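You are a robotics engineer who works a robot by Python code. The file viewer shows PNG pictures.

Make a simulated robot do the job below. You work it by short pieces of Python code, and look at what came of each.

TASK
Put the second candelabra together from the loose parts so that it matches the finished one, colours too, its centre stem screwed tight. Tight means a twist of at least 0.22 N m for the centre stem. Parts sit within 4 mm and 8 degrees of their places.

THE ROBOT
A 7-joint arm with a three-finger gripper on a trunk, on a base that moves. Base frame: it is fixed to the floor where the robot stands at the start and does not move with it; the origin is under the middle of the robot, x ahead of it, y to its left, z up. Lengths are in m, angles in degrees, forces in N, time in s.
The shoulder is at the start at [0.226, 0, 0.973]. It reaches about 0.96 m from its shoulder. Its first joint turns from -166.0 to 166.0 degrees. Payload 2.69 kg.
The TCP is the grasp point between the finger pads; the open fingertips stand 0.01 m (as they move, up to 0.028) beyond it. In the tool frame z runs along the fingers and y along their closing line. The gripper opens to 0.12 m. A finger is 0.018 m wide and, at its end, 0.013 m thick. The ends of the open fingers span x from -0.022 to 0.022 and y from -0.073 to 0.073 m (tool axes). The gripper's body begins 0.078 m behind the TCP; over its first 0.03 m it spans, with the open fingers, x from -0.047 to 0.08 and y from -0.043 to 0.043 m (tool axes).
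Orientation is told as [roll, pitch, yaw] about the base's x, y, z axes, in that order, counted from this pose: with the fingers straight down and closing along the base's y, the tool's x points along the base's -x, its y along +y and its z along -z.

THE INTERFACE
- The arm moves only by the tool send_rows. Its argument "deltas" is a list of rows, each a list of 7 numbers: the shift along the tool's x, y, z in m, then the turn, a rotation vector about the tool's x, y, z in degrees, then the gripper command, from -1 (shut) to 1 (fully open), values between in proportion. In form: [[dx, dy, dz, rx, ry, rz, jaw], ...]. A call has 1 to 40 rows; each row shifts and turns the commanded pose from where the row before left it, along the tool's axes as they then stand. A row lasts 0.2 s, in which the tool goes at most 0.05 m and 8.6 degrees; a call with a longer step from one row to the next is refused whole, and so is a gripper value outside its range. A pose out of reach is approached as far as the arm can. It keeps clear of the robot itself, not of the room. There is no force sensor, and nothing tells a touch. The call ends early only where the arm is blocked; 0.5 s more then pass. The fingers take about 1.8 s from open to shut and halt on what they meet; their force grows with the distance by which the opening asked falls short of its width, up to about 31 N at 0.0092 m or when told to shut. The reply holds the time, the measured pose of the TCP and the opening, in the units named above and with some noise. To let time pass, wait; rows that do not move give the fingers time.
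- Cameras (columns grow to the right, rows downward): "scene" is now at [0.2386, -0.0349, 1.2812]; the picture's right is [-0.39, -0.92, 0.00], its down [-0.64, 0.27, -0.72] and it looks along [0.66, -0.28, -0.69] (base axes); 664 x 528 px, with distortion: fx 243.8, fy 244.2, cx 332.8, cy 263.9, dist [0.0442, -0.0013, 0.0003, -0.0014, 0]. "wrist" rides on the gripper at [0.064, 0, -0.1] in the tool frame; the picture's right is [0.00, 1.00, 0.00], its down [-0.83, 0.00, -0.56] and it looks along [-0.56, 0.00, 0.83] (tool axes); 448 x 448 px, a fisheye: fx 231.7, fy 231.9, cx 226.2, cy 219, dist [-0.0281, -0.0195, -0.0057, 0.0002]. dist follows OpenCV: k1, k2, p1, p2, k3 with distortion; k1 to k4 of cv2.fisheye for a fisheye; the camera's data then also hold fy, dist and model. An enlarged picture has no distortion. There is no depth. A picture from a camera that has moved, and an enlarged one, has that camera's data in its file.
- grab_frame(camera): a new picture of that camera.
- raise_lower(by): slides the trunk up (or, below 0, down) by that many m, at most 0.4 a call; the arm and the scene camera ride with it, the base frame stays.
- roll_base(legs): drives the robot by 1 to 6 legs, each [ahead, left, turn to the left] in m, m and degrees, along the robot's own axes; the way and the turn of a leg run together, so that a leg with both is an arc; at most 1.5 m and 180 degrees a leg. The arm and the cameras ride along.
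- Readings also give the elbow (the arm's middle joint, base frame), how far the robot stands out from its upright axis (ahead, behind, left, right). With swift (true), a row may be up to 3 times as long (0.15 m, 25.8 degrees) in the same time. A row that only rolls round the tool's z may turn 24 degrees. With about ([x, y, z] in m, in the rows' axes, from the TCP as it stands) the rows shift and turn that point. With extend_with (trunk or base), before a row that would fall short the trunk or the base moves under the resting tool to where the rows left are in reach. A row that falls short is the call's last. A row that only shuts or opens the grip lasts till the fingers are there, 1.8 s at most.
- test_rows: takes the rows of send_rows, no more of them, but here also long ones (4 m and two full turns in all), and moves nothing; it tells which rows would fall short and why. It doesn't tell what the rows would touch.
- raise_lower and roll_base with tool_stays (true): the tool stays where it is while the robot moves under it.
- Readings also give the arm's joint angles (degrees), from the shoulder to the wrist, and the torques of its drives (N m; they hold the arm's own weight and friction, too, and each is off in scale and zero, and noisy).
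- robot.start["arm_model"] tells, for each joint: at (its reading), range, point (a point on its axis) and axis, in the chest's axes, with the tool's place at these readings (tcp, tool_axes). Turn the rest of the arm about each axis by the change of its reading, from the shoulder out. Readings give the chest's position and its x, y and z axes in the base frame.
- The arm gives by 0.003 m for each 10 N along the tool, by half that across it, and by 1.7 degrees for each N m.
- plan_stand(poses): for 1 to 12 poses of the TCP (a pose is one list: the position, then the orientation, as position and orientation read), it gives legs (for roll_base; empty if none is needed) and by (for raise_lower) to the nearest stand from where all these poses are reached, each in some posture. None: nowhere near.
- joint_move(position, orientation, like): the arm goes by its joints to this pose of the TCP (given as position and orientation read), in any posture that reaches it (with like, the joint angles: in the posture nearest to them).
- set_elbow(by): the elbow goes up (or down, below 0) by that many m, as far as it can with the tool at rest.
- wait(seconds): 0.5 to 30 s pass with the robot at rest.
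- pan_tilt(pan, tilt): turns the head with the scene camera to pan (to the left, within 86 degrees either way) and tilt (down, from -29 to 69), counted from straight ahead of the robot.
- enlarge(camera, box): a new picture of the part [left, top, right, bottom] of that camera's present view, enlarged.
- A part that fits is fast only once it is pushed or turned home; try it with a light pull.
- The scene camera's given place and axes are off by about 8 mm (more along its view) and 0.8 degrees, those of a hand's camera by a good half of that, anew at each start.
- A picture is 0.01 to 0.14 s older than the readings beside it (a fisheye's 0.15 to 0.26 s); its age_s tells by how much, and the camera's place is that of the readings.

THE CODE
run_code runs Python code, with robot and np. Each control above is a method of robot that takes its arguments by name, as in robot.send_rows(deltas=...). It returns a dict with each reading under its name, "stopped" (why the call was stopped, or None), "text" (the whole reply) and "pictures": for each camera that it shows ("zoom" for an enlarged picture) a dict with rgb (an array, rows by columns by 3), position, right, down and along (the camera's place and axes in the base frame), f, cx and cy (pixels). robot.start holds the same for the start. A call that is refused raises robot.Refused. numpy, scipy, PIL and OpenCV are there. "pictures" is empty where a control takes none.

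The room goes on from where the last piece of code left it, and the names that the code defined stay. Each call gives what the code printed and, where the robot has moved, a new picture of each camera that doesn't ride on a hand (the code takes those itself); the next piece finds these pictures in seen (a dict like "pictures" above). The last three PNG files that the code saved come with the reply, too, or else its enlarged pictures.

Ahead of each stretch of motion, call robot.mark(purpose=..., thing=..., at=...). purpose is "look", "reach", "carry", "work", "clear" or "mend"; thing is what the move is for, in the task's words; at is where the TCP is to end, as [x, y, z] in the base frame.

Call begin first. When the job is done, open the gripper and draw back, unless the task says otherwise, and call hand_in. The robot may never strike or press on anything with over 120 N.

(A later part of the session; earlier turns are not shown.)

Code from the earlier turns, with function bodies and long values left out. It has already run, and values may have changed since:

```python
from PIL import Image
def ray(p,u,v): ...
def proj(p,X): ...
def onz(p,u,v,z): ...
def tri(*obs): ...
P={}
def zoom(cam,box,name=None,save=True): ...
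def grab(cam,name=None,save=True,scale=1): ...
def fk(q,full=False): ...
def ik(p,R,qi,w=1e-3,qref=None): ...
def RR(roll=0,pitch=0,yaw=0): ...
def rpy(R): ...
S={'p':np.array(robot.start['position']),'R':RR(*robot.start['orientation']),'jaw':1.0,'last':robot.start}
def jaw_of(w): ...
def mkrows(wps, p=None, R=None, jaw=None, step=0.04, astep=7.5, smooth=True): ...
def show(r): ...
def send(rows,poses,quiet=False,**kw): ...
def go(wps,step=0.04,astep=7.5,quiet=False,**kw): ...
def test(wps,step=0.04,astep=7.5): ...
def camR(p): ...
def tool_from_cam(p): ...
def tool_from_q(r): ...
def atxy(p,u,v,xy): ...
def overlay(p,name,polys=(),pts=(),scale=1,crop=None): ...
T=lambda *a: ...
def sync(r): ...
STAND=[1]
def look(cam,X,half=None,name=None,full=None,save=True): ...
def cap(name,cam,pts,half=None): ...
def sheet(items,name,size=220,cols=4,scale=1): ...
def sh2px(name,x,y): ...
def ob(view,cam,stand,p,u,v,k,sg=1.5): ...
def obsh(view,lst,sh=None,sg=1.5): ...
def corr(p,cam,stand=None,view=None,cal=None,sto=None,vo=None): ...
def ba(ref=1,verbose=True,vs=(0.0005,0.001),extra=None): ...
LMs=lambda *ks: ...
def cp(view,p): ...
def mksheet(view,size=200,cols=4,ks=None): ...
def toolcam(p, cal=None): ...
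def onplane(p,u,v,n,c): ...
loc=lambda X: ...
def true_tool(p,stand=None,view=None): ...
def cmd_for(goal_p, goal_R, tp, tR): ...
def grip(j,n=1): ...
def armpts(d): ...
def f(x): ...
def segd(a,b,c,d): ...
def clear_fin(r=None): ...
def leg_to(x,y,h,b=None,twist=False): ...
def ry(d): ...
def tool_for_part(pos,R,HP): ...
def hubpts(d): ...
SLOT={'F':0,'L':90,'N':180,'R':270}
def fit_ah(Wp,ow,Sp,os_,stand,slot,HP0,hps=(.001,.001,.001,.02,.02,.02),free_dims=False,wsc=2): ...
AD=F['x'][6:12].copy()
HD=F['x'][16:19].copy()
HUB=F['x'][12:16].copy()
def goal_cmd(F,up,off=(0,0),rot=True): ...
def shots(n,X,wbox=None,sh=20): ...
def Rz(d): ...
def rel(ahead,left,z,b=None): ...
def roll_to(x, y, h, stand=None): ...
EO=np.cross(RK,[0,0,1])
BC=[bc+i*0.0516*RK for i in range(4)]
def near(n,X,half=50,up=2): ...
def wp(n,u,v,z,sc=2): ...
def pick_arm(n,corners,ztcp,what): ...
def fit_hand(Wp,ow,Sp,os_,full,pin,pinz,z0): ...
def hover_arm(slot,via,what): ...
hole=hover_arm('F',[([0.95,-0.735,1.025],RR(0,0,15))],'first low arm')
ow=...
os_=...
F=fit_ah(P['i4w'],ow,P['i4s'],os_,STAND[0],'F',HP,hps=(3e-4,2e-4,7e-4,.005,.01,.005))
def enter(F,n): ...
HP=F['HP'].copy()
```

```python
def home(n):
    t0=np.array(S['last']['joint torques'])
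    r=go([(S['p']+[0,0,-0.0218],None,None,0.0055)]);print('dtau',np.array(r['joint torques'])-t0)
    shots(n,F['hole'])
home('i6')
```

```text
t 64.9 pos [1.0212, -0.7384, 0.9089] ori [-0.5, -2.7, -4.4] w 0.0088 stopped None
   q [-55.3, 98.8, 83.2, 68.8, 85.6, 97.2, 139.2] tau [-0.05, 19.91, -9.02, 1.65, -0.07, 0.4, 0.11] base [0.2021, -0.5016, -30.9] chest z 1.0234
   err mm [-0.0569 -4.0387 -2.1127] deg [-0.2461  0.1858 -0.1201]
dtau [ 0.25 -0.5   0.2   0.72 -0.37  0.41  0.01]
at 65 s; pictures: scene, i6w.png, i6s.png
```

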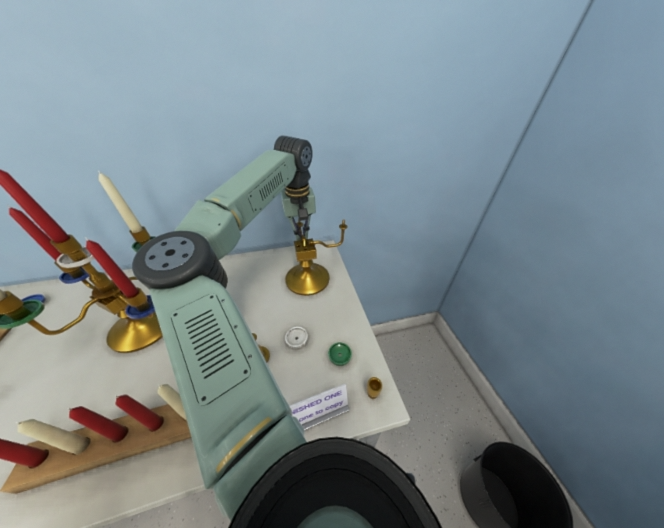

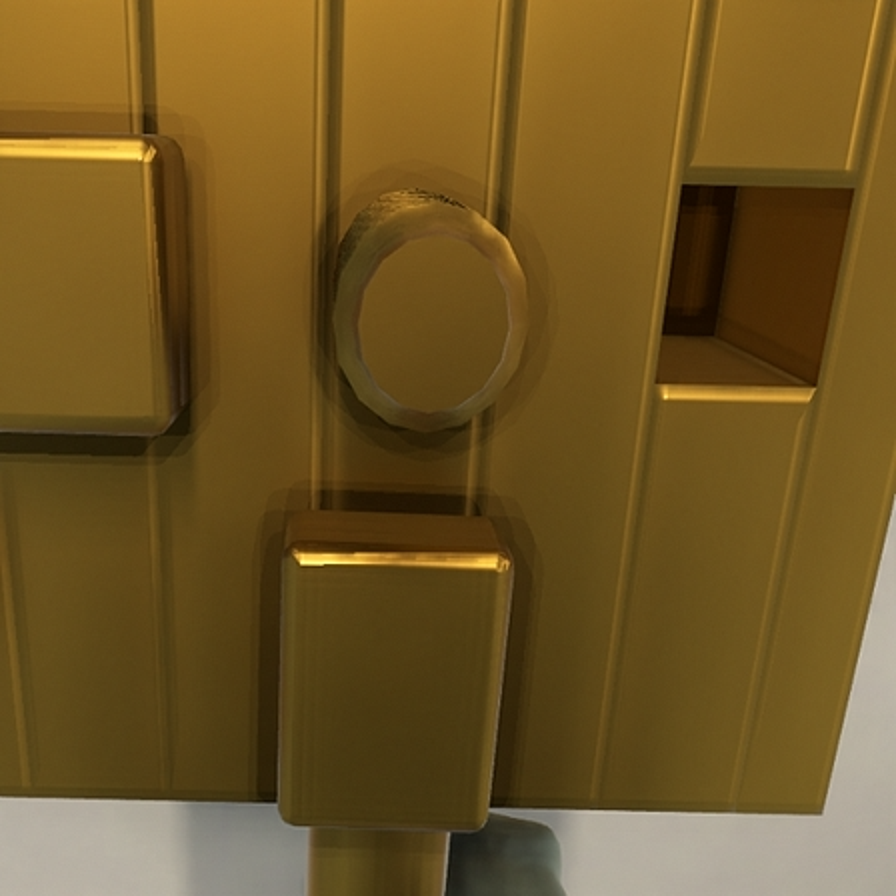

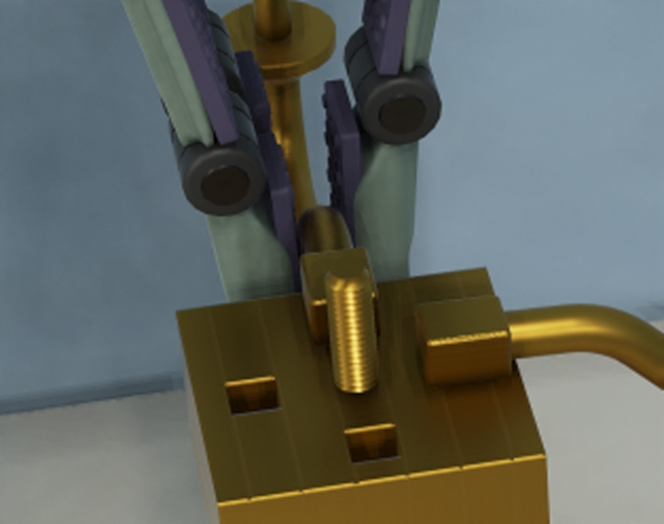

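```python
robot.mark(purpose='clear',thing='first low arm',at=list(map(float,rel(0.50,0.03,1.04))))
grip(jaw_of(0.034))
wps=[(S['p']+[0,0,0.05],None,None,0.025),(S['p']+[-0.01,0,0.09],None),([0.93,-0.735,1.03],RR(0,0,20)),(rel(0.50,0.03,1.04),RR(0,0,115))]
r=go(wps,astep=8.4);print(clear_fin())
look('scene',HUB[:3]+[0,-0.03,0],40,'c')
robot.mark(purpose='reach',thing='second high arm in the rack',at=[0.967,0.09,0.88])
r=roll_to(0.19,-0.07,0);print(clear_fin())
g=BC[2]+0.039*EO
r=go([([0.82,0.03,1.03],RR(0,0,205)),([0.945,0.082,0.98],RR(0,0,265.1)),([g[0],g[1],0.93],None,None,0.03),([g[0],g[1],0.885],None,None,0.023)],astep=8.4);print(clear_fin())
near('k3',BC[2]+0.015*EO,60)
```

```text
t 65.7 pos [1.0205, -0.7363, 0.9102] ori [0.0, -2.8, -4.4] w 0.0336 stopped None
   q [-55.4, 99.0, 83.4, 69.1, 85.8, 97.2, 138.9] tau [-0.41, 20.1, -9.22, 0.64, 0.32, 0.0, 0.15] base [0.2021, -0.5016, -30.9] chest z 1.0235
t 70.0 pos [0.645, -0.7338, 1.0379] ori [-0.2, 0.0, 115.1] w 0.0336 stopped None
   q [-81.8, 112.1, 51.7, 129.8, 48.1, 101.7, -26.3] tau [0.19, 9.28, -6.08, -4.14, 0.17, 0.13, 0.19] base [0.2021, -0.5016, -30.9] chest z 1.0214
   err mm [-1.5387 -1.1713 -2.1   ] deg [ 0.0847 -0.1812  0.1   ]
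([np.float64(0.251), np.float64(0.251), np.float64(0.425)], array([ 0.626, -0.385,  1.177]))
t 74.3 pos [0.6832, -0.0438, 1.038] ori [0.0, -0.1, 146.2] w 0.0336 stopped None
   q [-79.6, 109.6, 51.1, 129.7, 49.0, 104.1, -28.2] tau [0.02, 9.71, -6.08, -3.97, 0.25, 0.1, 0.11] base [0.1909, -0.0765, 0.4] chest z 1.0225
([np.float64(0.475), np.float64(0.283), np.float64(0.25)], array([0.497, 0.247, 1.164]))
t 78.8 pos [0.9637, 0.088, 0.8832] ori [-0.2, 0.0, -94.9] w 0.0336 stopped None
   q [-58.5, 105.6, 93.2, 83.3, 74.0, 88.9, -108.9] tau [-0.7, 17.81, -9.79, -0.78, 0.38, -0.06, 0.15] base [0.1908, -0.0762, 0.5] chest z 1.0222
   err mm [-3.2237 -1.2232 -1.8   ] deg [ 0.0171  0.1993 -0.    ]
([np.float64(0.446), np.float64(0.302), np.float64(0.301)], array([0.622, 0.205, 1.117]))
at 79 s; pictures: scene, c.png, k3.png
```

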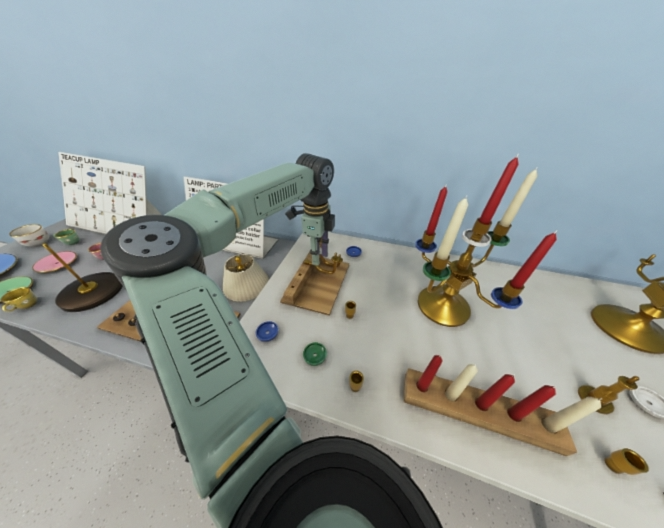

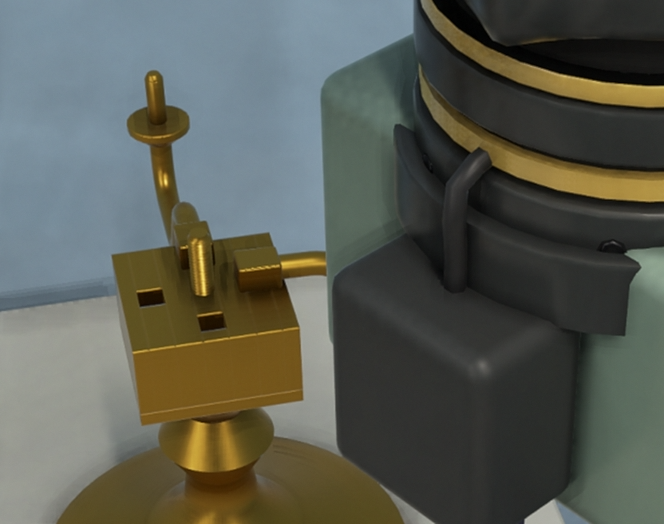

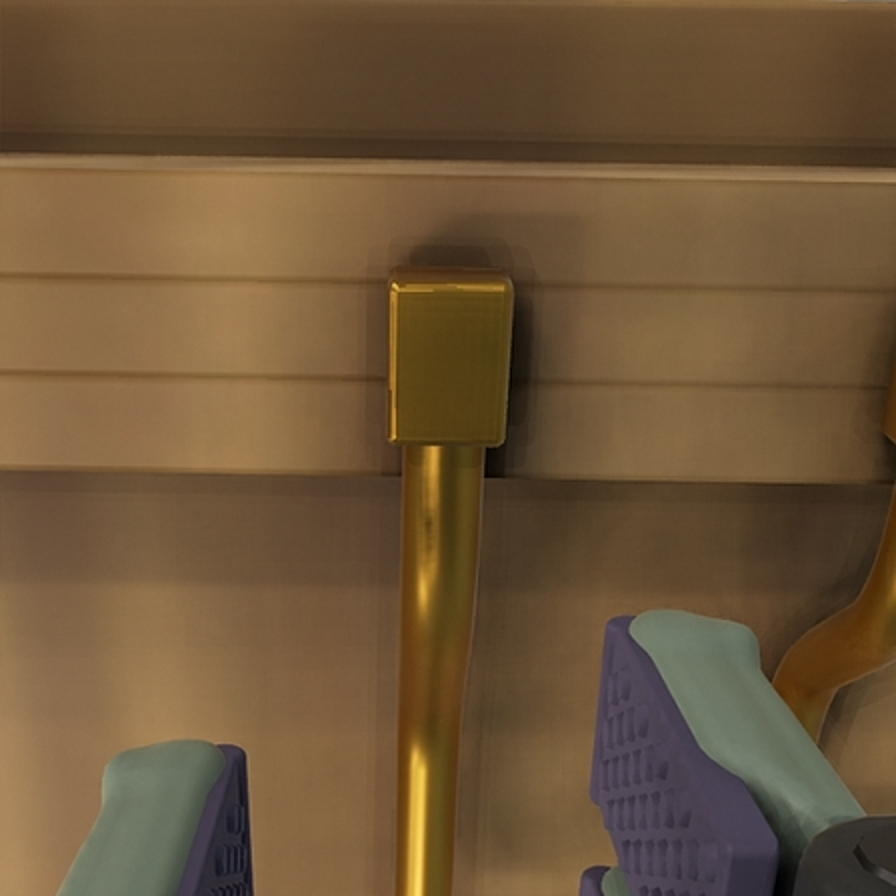

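```python
def hand_shots(n):
    z=zoom('wrist',[190,85,280,175],n,save=False);Image.fromarray(z['rgb']).resize((896,896),Image.BICUBIC).save(n+'.png')
    look('scene',S['p']+[0,0,0.02],36,n+'s');grab('wrist',n+'f',scale=2)
if pick_arm('k3',[(387,282),(515,284),(505,447),(387,445)],0.830,'second high arm'): hand_shots('a3')
```

```text
block [0.9709 0.1273 0.8349] size 0.012110824978325897 in tool [39.8967  3.4063 47.25  ]
t 81.0 pos [0.968, 0.0891, 0.8305] ori [0.2, 0.1, -94.7] w 0.009 stopped None
   q [-58.2, 102.0, 96.7, 84.7, 77.5, 84.4, -110.0] tau [-0.13, 18.9, -10.28, -0.6, 0.4, -0.18, 0.15] base [0.1908, -0.0762, 0.5] chest z 1.0223
t 82.6 pos [0.9652, 0.0899, 0.9074] ori [0.2, 0.1, -94.8] w 0.0084 stopped None
   q [-58.5, 107.7, 92.0, 82.4, 72.4, 90.2, -108.4] tau [0.09, 18.05, -9.82, -1.61, 0.29, 0.05, 0.19] base [0.1908, -0.0762, 0.5] chest z 1.0223
   err mm [-4.2898  1.1035 -0.3419] deg [-0.0438 -0.0234  0.3444]
at 83 s; pictures: scene, a3.png, a3s.png, a3f.png
```

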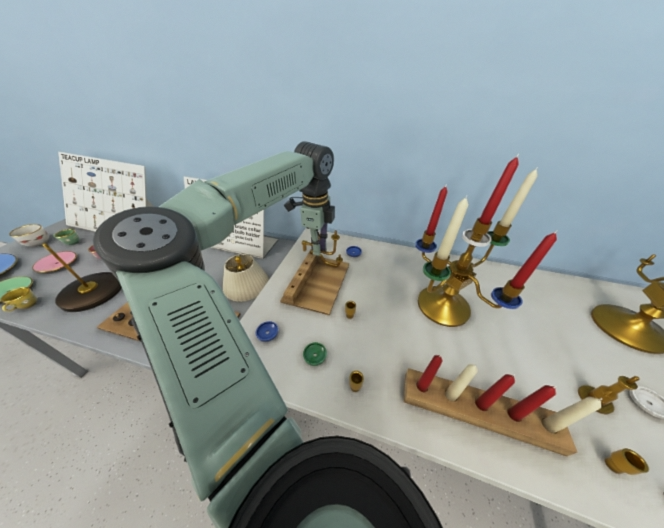

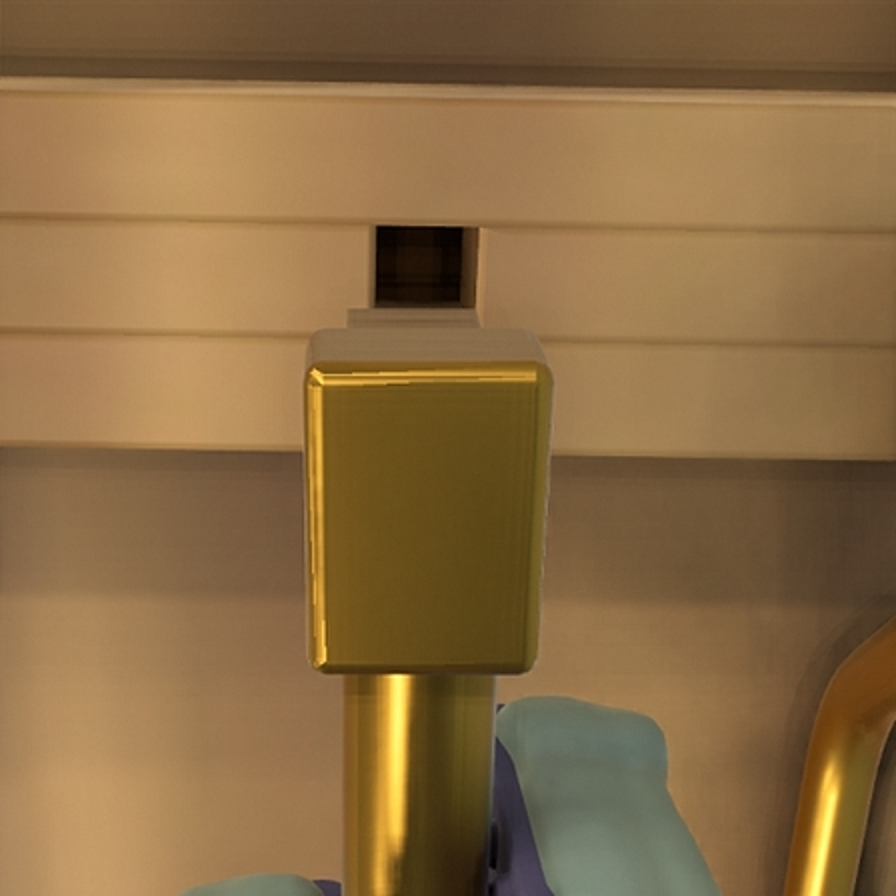

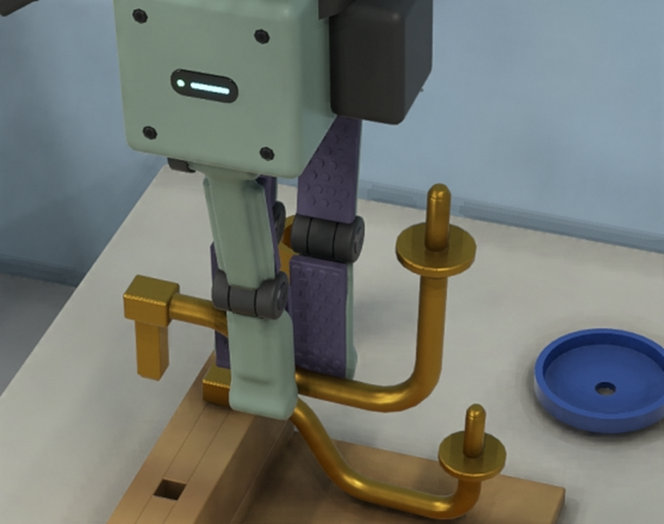

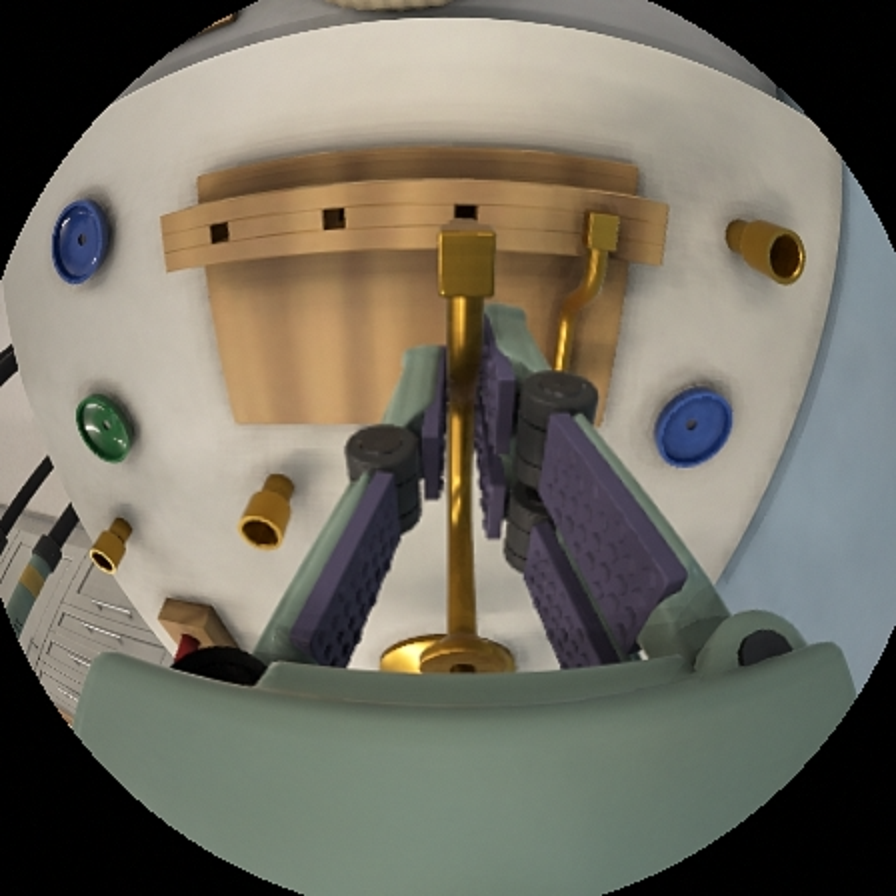

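```python
HP=fit_hand(P['a3'],[('piL',348,309),('piR',477,309),('tiL',304,369),('tiR',553,367),('toL',310,672),('toR',536,673)],
  P['a3s'],[('piL',138,376),('poL',160,381),('tiL',122,295),('tiR',136,275),('toR',180,283),('toL',167,304),('biL',124,319),('boL',167,328),('pin',438,186)],P['a3f'],463,0.0715,0.004)
robot.mark(purpose='carry',thing='second high arm',at=[0.967,-0.67,0.95])
r=go([([0.94,0.085,0.965],RR(0,0,250)),([0.82,0.035,1.02],RR(0,0,205)),(rel(0.50,0.03,1.04),RR(0,0,165))],astep=8.4);print(clear_fin())
r=roll_to(0.215,-0.505,-30);print(clear_fin())
hole=hover_arm('L',[([0.90,-0.68,1.025],RR(0,0,92))],'second high arm')
if hole is not None: shots('i7',hole)
```

```text
HP [41.0258  0.5648  4.1175] [-0.0184  2.5107 -0.0169] [-7.0761 -1.6583] [-0.2  0.2  0.6  0.4  1.  -1.5 -0.6 -0.1  0.2  0.7 -1.1  0.5 -0.5 -0.6  0.5 -0.3  0.3 -0.2  0.2 -0.7 -0.6  0.5 -0.8  0.5 -0.3  0.1 -0.4  0.7  1.8
 -0.   0.3 -0.7 -0.2  0.1 -0.6]
t 85.6 pos [0.6896, -0.0396, 1.0372] ori [-0.2, -0.1, 165.1] w 0.0084 stopped None
   q [-79.2, 109.4, 51.8, 128.3, 50.0, 104.7, -46.0] tau [0.04, 9.62, -6.71, -3.95, 0.15, 0.13, 0.19] base [0.1908, -0.0762, 0.5] chest z 1.0207
   err mm [-0.9192  2.2379 -2.8   ] deg [0.219  0.045  0.0998]
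([np.float64(0.475), np.float64(0.281), np.float64(0.247)], array([0.5  , 0.247, 1.161]))
t 89.5 pos [0.6462, -0.7445, 1.0396] ori [-0.1, -0.1, 133.5] w 0.0084 stopped None
   q [-79.2, 109.4, 51.9, 128.3, 50.0, 104.6, -46.1] tau [-0.45, 9.44, -7.15, -3.81, 0.24, -0.07, 0.2] base [0.1985, -0.5086, -31.3] chest z 1.0228
([np.float64(0.239), np.float64(0.239), np.float64(0.434)], array([ 0.635, -0.4  ,  1.163]))
13 every row is in reach
t 92.4 pos [0.9656, -0.6715, 0.9517] ori [-0.1, -2.1, 84.7] w 0.0084 stopped None
   q [-67.2, 103.2, 80.7, 79.5, 80.2, 102.7, 49.7] tau [-0.3, 18.74, -10.0, 0.11, 0.35, 0.04, 0.12] base [0.1984, -0.5089, -31.3] chest z 1.0229
   err mm [ 0.7325 -0.4706 -1.9171] deg [-0.3394  0.0657 -0.1057]
([np.float64(0.189), np.float64(0.178), np.float64(0.307)], array([ 0.694, -0.453,  1.111]))
at 92 s; pictures: scene, i7w.png, i7s.png
```

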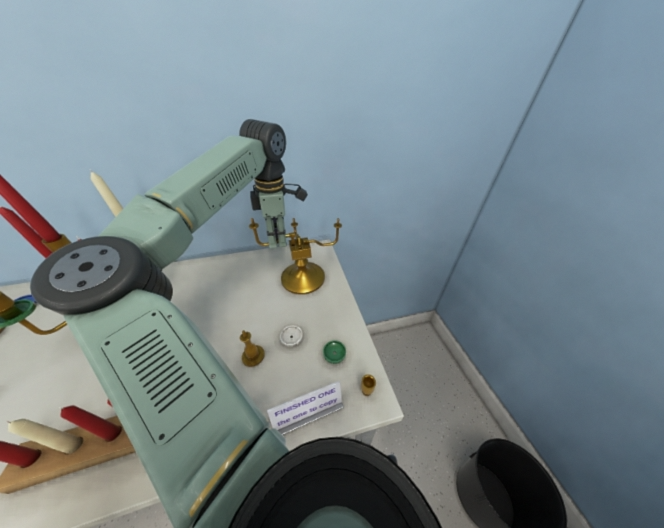

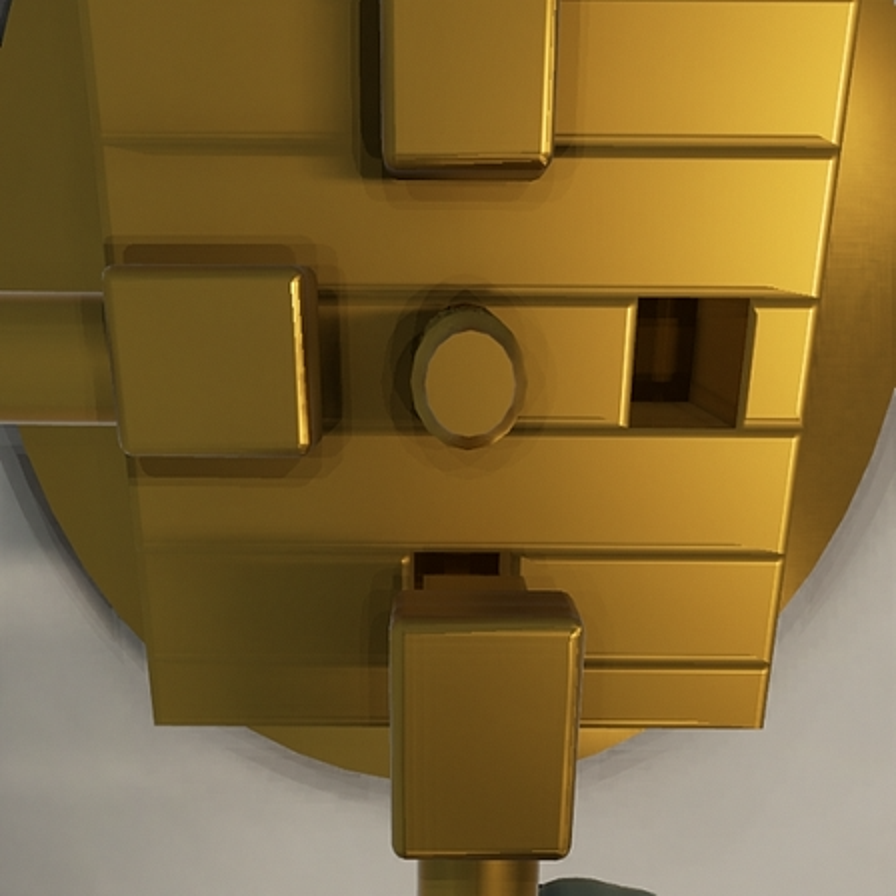

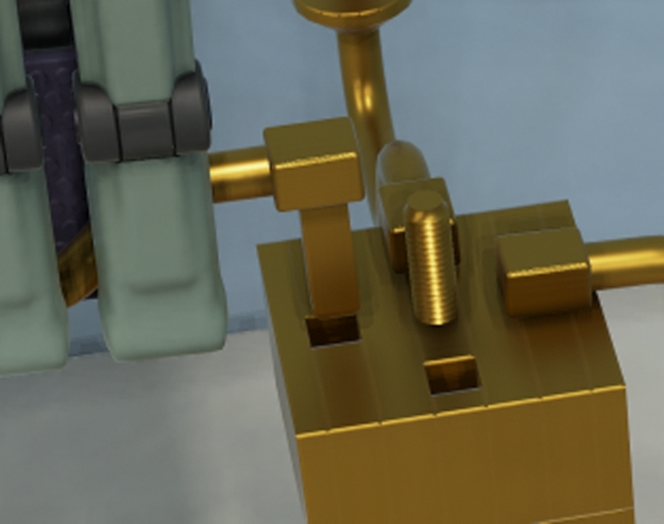

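```python
ow=[('Hfl',154,725),('Hnl',763,728),('Nfr',638,298),('Nnr',750,298),('Nnl',738,428),('Nfl',631,428),('Lfr',414,552),('Lnr',512,553),('piL',423,575),('piR',521,576),('tiL',390,623),('tiR',583,626),('toL',393,859),('toR',571,859)]
os_=[('tiR',360,158),('toR',273,166),('tiL',349,117),('toL',263,128),('biR',363,201),('boR',277,212),('piR',359,312),('poR',313,318),('Hfl',257,245),('Hfr',569,200),('Hnr',625,385),('Hnl',296,435),('Lfl',305,316),('Lnl',311,348),('Lnr',361,342),('Nfl',424,360),('Nfr',475,354),('Nnr',481,388),('Nnl',430,394)]
F=fit_ah(P['i7w'],ow,P['i7s'],os_,STAND[0],'L',HP,hps=(3e-4,2e-4,7e-4,.005,.01,.005))
if np.linalg.norm((F['Rg'].T@(F['tip']-F['hole']))[:2])<0.002: HP=F['HP'].copy();enter(F,'i8')
```

```text
rms 1.87 worst [('Hfl', np.float64(2.7)), ('Hnl', np.float64(2.4)), ('Lfr', np.float64(3.4)), ('tiR', np.float64(2.1)), ('toL', np.float64(2.1)), ('toR', np.float64(2.6)), ('tiR', np.float64(3.5)), ('toR', np.float64(2.4)), ('Lnr', np.float64(2.3)), ('Nfl', np.float64(2.6))]
HP [40.8031  0.7886  5.9103] [ 0.1475  2.9838 -0.0329] AD [ 8.0985 23.2978  7.1746  7.2882 11.4865  9.6682] HD [55.4779 17.8824  8.6808]
hub [ 0.9608 -0.7315  0.9133] -5.1320273718475615 tilt [-0.1535  0.0249] scene off [ 4.6573  1.3798 -0.9483]
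tip - socket in part axes (inward, side, down) mm [-0.1093  0.9102 -7.101 ] turn deg [ 0.2235  0.4687 -0.1124]
t 93.2 pos [0.9665, -0.6728, 0.9423] ori [0.2, -2.7, 84.7] w 0.0084 stopped None
   q [-67.0, 102.7, 81.6, 79.7, 80.8, 102.4, 49.6] tau [-0.22, 19.14, -9.94, -0.04, 0.36, 0.15, 0.13] base [0.1984, -0.5089, -31.3] chest z 1.0228
   err mm [ 0.5624 -1.2822 -2.0376] deg [-0.2011  0.1291  0.0219]
dtau [ 0.08  0.4   0.06 -0.15  0.01  0.11  0.01]
at 93 s; pictures: scene, i8w.png, i8s.png
```

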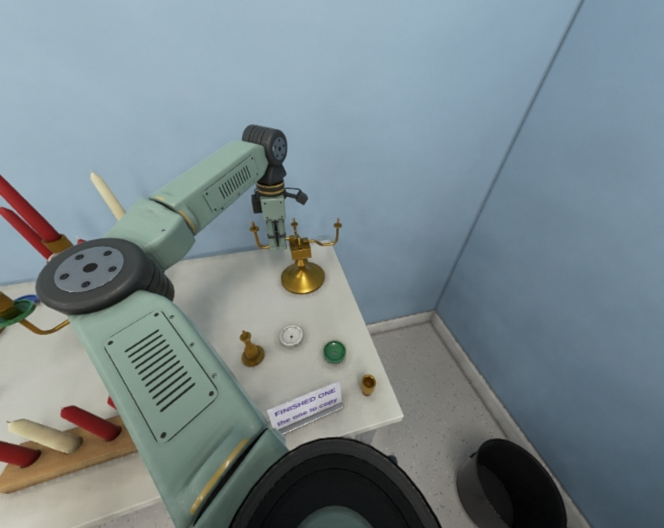

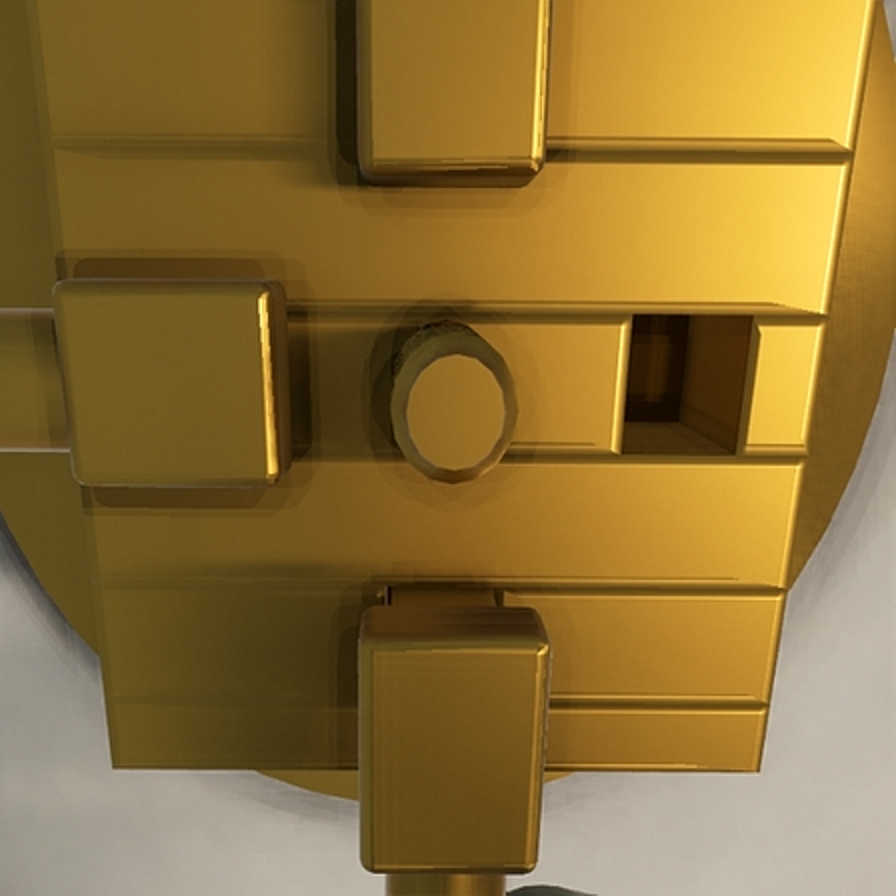

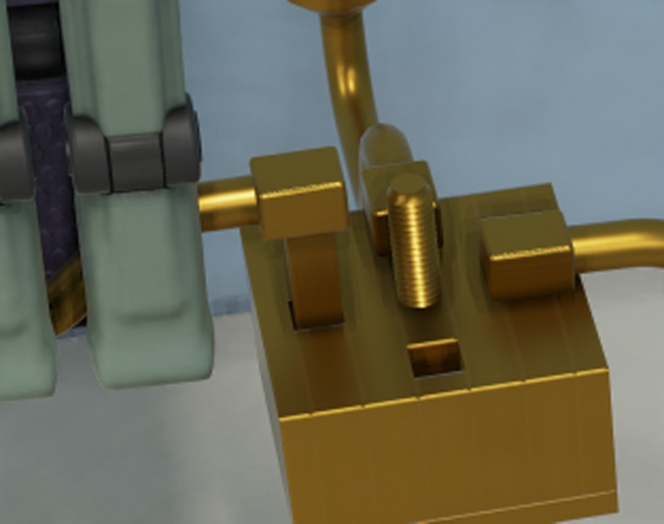

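```python
home('i9')
```

```text
t 94.3 pos [0.9655, -0.672, 0.9224] ori [0.1, -2.7, 84.7] w 0.0084 stopped None
   q [-67.5, 101.1, 82.8, 81.0, 81.9, 100.7, 49.1] tau [-0.62, 18.17, -10.05, 0.34, 0.24, 0.18, 0.16] base [0.1984, -0.5089, -31.3] chest z 1.023
   err mm [-0.4376 -0.4822 -0.1376] deg [-0.2103  0.0296  0.017 ]
dtau [-0.4  -0.97 -0.11  0.38 -0.12  0.03  0.03]
at 94 s; pictures: scene, i9w.png, i9s.png
```

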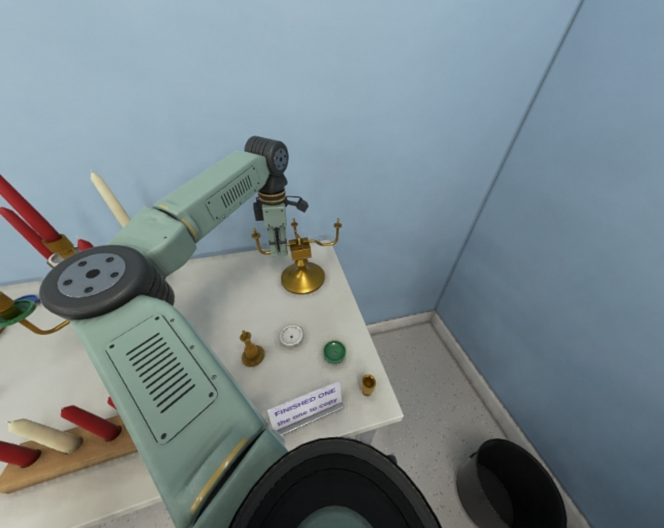

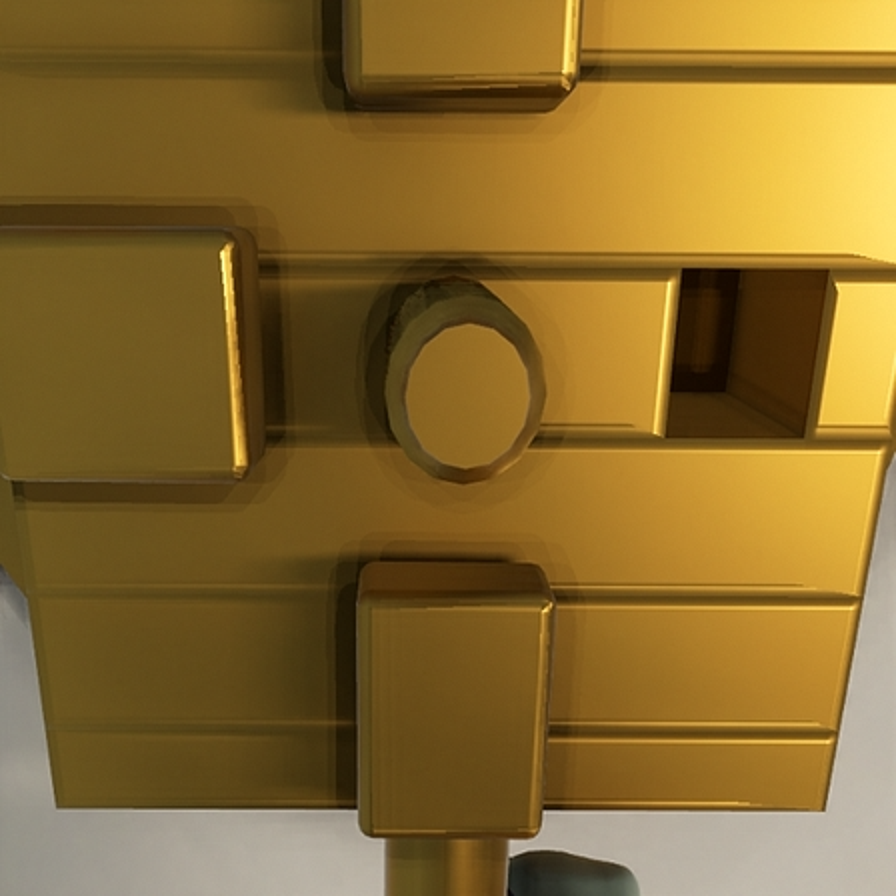

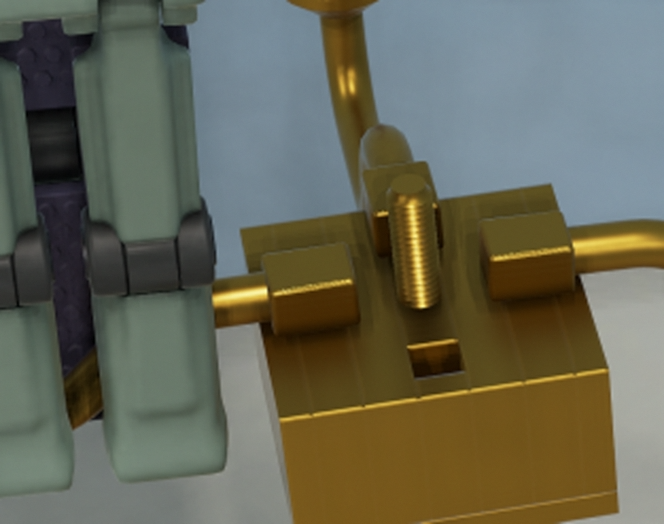

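```python
robot.mark(purpose='clear',thing='second high arm',at=list(map(float,rel(0.50,0.03,1.04))))
grip(jaw_of(0.034))
wps=[(S['p']+[0,0,0.05],None,None,0.025),(S['p']+[-0.01,0,0.085],None),([0.88,-0.69,1.03],RR(0,0,100)),(rel(0.50,0.03,1.04),RR(0,0,145))]
r=go(wps,astep=8.4);print(clear_fin())
robot.mark(purpose='reach',thing='second low arm in the rack',at=[1.018,0.085,0.88])
r=roll_to(0.20,-0.07,0);print(clear_fin())
g=BC[3]+0.039*EO
r=go([([0.84,0.03,1.02],RR(0,0,220)),([0.99,0.077,0.96],RR(0,0,265.1)),([g[0],g[1],0.915],None,None,0.03),([g[0],g[1],0.88],None,None,0.02)],astep=8.4);print(clear_fin())
near('k4',BC[3]+0.015*EO,60)
```

```text
t 95.0 pos [0.9674, -0.6718, 0.9214] ori [0.1, -2.7, 84.7] w 0.0338 stopped None
   q [-67.5, 101.0, 82.8, 81.1, 82.0, 100.6, 49.1] tau [0.01, 18.73, -9.72, 0.03, 0.29, 0.17, 0.15] base [0.1984, -0.5089, -31.3] chest z 1.0229
t 98.1 pos [0.6398, -0.7456, 1.0393] ori [-0.2, 0.2, 145.1] w 0.0338 stopped None
   q [-82.7, 113.5, 52.5, 129.3, 47.9, 100.3, -55.1] tau [0.19, 8.51, -6.15, -4.33, 0.18, 0.1, 0.18] base [0.1983, -0.5089, -31.3] chest z 1.0228
   err mm [-1.415  -2.5742 -0.7   ] deg [ 0.0494 -0.2785  0.1003]
([np.float64(0.267), np.float64(0.267), np.float64(0.439)], array([ 0.613, -0.396,  1.186]))
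t 102.7 pos [0.6973, -0.0267, 1.0378] ori [0.2, -0.1, 177.1] w 0.0338 stopped None
   q [-78.5, 108.3, 51.2, 129.2, 49.9, 105.0, -59.1] tau [-0.01, 10.0, -6.18, -3.74, 0.23, 0.09, 0.12] base [0.195, -0.0678, 0.8] chest z 1.023
([np.float64(0.467), np.float64(0.285), np.float64(0.251)], array([0.513, 0.263, 1.157]))
t 106.3 pos [1.0153, 0.0847, 0.8793] ori [0.0, 0.2, -94.7] w 0.0338 stopped None
   q [-50.5, 104.7, 95.2, 74.5, 74.7, 89.1, -107.7] tau [-0.63, 19.74, -9.51, -0.66, 0.25, -0.06, 0.1] base [0.1949, -0.0675, 0.8] chest z 1.0235
   err mm [-3.039  -0.1605 -0.7   ] deg [ 0.1993 -0.0167  0.2   ]
([np.float64(0.422), np.float64(0.294), np.float64(0.293)], array([0.669, 0.19 , 1.112]))
at 106 s; pictures: scene, k4.png
```

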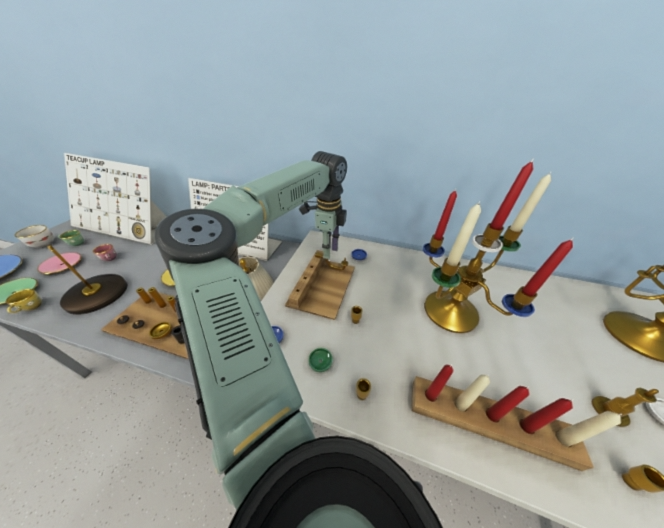

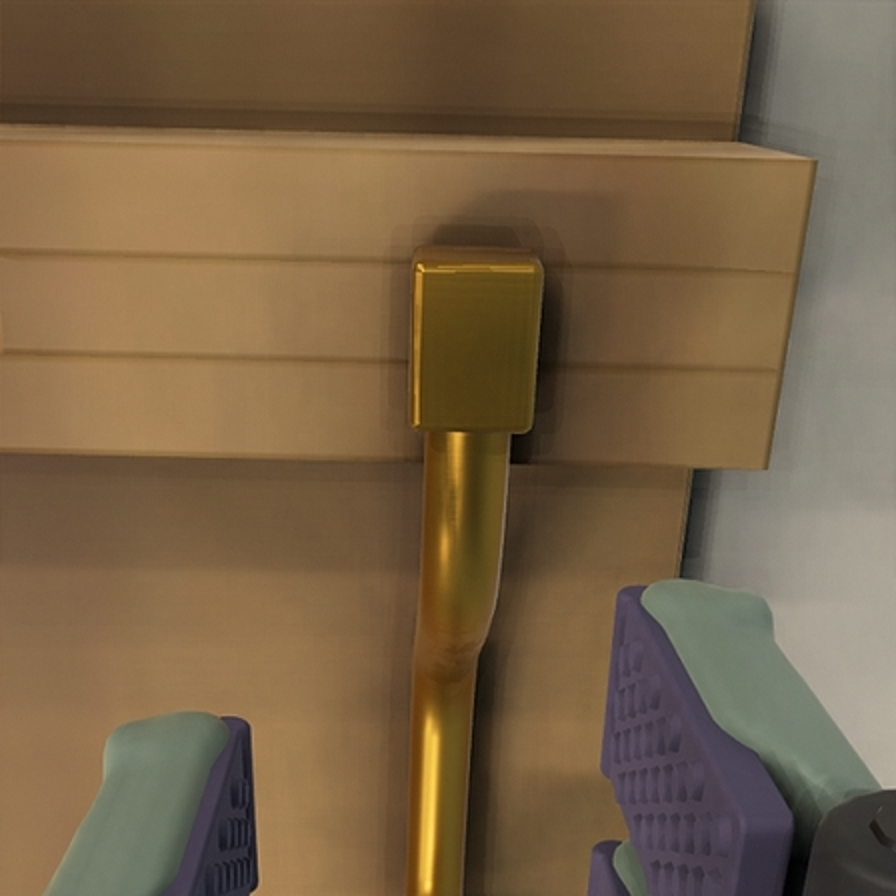

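```python
if pick_arm('k4',[(411,262),(545,265),(532,434),(412,431)],0.8195,'second low arm'): hand_shots('a4')
```

```text
block [1.0242 0.1239 0.8349] size 0.012217093474581052 in tool [38.8658  4.9728 43.7208]
t 108.5 pos [1.0217, 0.0847, 0.8215] ori [0.1, -0.2, -95.5] w 0.0088 stopped None
   q [-49.6, 100.2, 98.5, 74.3, 77.7, 84.6, -107.0] tau [-0.23, 20.05, -9.96, -0.64, 0.35, -0.12, 0.15] base [0.1949, -0.0675, 0.8] chest z 1.0234
t 110.0 pos [1.0237, 0.0872, 0.8954] ori [0.0, -0.2, -95.5] w 0.0088 stopped None
   q [-49.1, 105.6, 94.8, 71.3, 73.6, 90.5, -105.3] tau [0.15, 19.79, -9.39, -1.27, 0.34, -0.01, 0.16] base [0.1949, -0.0675, 0.8] chest z 1.0234
   err mm [ 1.4305  3.637  -0.5887] deg [-0.0248  0.0685 -0.0173]
at 110 s; pictures: scene, a4.png, a4s.png, a4f.png
```

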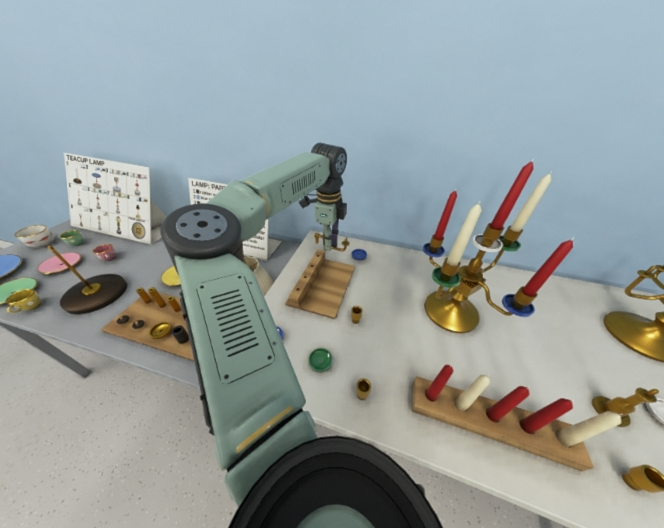

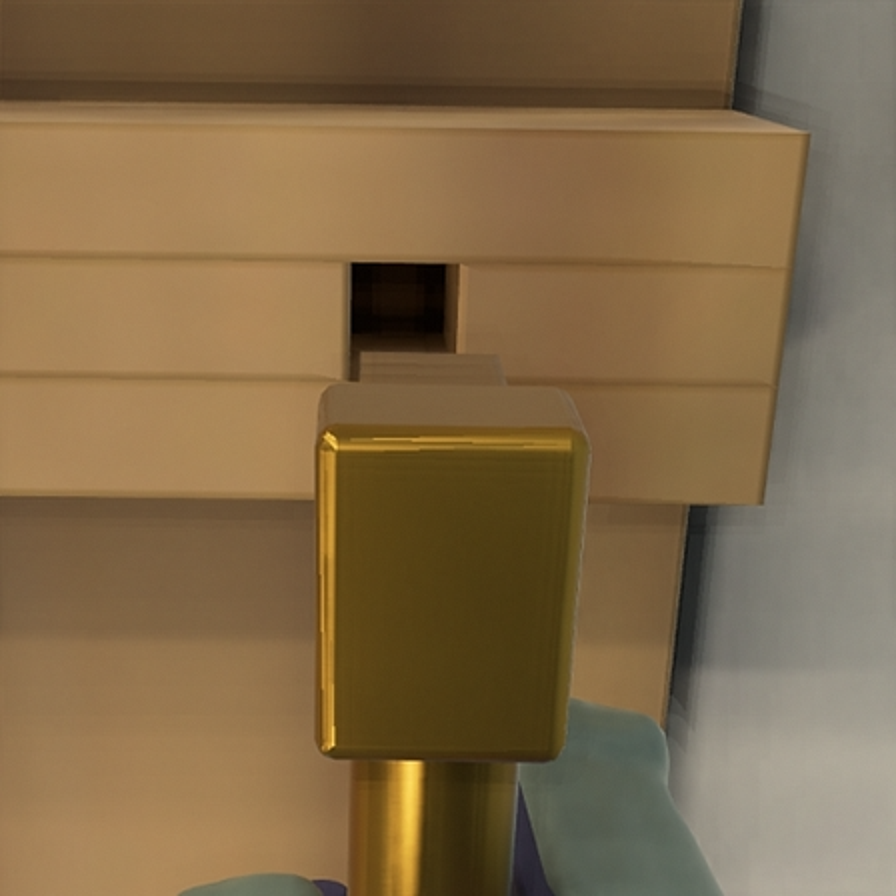

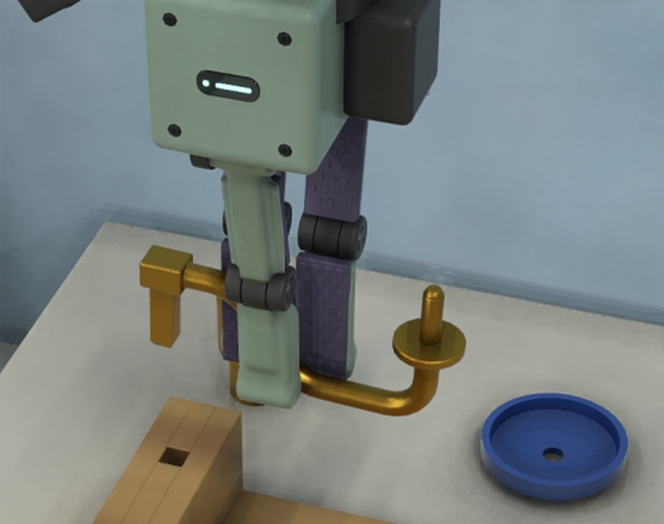

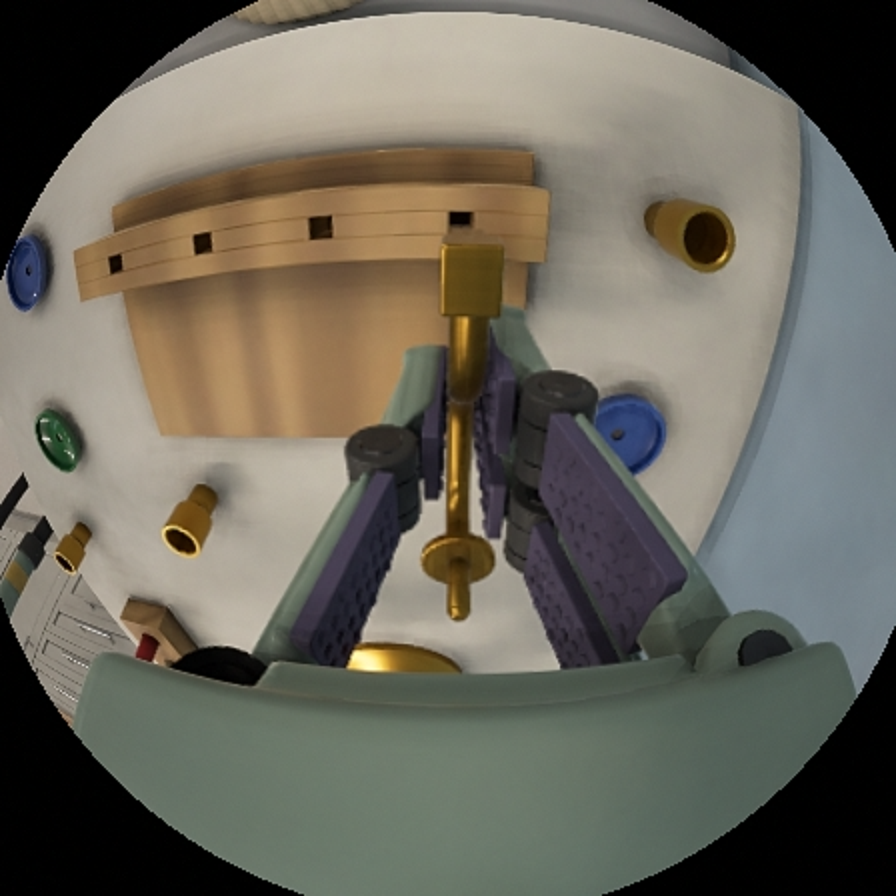

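```python
HP=fit_hand(P['a4'],[('piL',359,351),('piR',499,354),('tiL',316,432),('tiR',590,436),('toL',315,758),('toR',565,761)],
  P['a4s'],[('piL',151,343),('poL',171,348),('tiL',139,263),('tiR',154,244),('toR',194,252),('toL',181,271),('biL',141,286),('boL',181,295),('pin',433,288)],P['a4f'],458,0.0235,-0.006)
robot.mark(purpose='carry',thing='second low arm',at=[0.90,-0.724,0.94])
r=go([([0.99,0.08,0.95],RR(0,0,260)),([0.84,0.035,1.02],RR(0,0,235)),(rel(0.50,0.03,1.04),RR(0,0,215))],astep=8.4);print(clear_fin())
r=roll_to(0.205,-0.505,-30);print(clear_fin())
hole=hover_arm('N',[([0.84,-0.727,1.02],RR(0,0,178))],'second low arm')
if hole is not None: shots('i10',hole)
```

```text
HP [40.0232  1.2218 -6.1455] [0.0637 2.6823 1.0217] [-4.1953 -0.9961] [-0.2 -0.2 -0.  -0.1  1.4 -1.2 -0.2 -0.1  0.9  0.4 -2.3  1.3 -0.4 -1.   1.1 -0.6  0.5 -0.5 -0.8 -0.3 -0.3  1.  -0.1  0.9 -0.8  0.1 -0.3  0.8  1.2
 -0.4  0.7 -0.4 -0.1 -0.1 -0.4]
t 113.5 pos [0.6932, -0.0316, 1.0402] ori [0.0, -0.1, -144.9] w 0.0088 stopped None
   q [-81.8, 113.3, 51.9, 129.5, 47.3, 100.6, -94.3] tau [-0.02, 9.3, -6.45, -4.56, 0.33, -0.01, 0.1] base [0.1949, -0.0675, 0.8] chest z 1.0222
   err mm [-1.2324 -1.0782  0.2   ] deg [-0.0574  0.0819  0.1   ]
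([np.float64(0.467), np.float64(0.284), np.float64(0.249)], array([0.493, 0.255, 1.185]))
t 118.0 pos [0.6558, -0.7236, 1.0395] ori [0.2, -0.1, -174.8] w 0.0088 stopped None
   q [-79.2, 110.0, 51.2, 129.6, 48.8, 103.5, -97.1] tau [-0.49, 9.12, -6.98, -4.05, 0.25, -0.07, 0.19] base [0.2121, -0.5006, -29.0] chest z 1.024
([np.float64(0.232), np.float64(0.232), np.float64(0.411)], array([ 0.642, -0.378,  1.168]))
11 every row is in reach
t 121.3 pos [0.9028, -0.7235, 0.9412] ori [-0.1, -2.5, 175.7] w 0.0088 stopped None
   q [-66.1, 104.8, 81.4, 94.7, 72.5, 98.6, -55.8] tau [-0.3, 15.7, -10.45, -1.03, 0.16, 0.09, 0.19] base [0.212, -0.5008, -29.0] chest z 1.0251
   err mm [-0.4877  0.1883 -0.8767] deg [ 0.1228 -0.0703 -0.1058]
([np.float64(0.17), np.float64(0.167), np.float64(0.358)], array([ 0.707, -0.432,  1.122]))
at 121 s; pictures: scene, i10w.png, i10s.png
```

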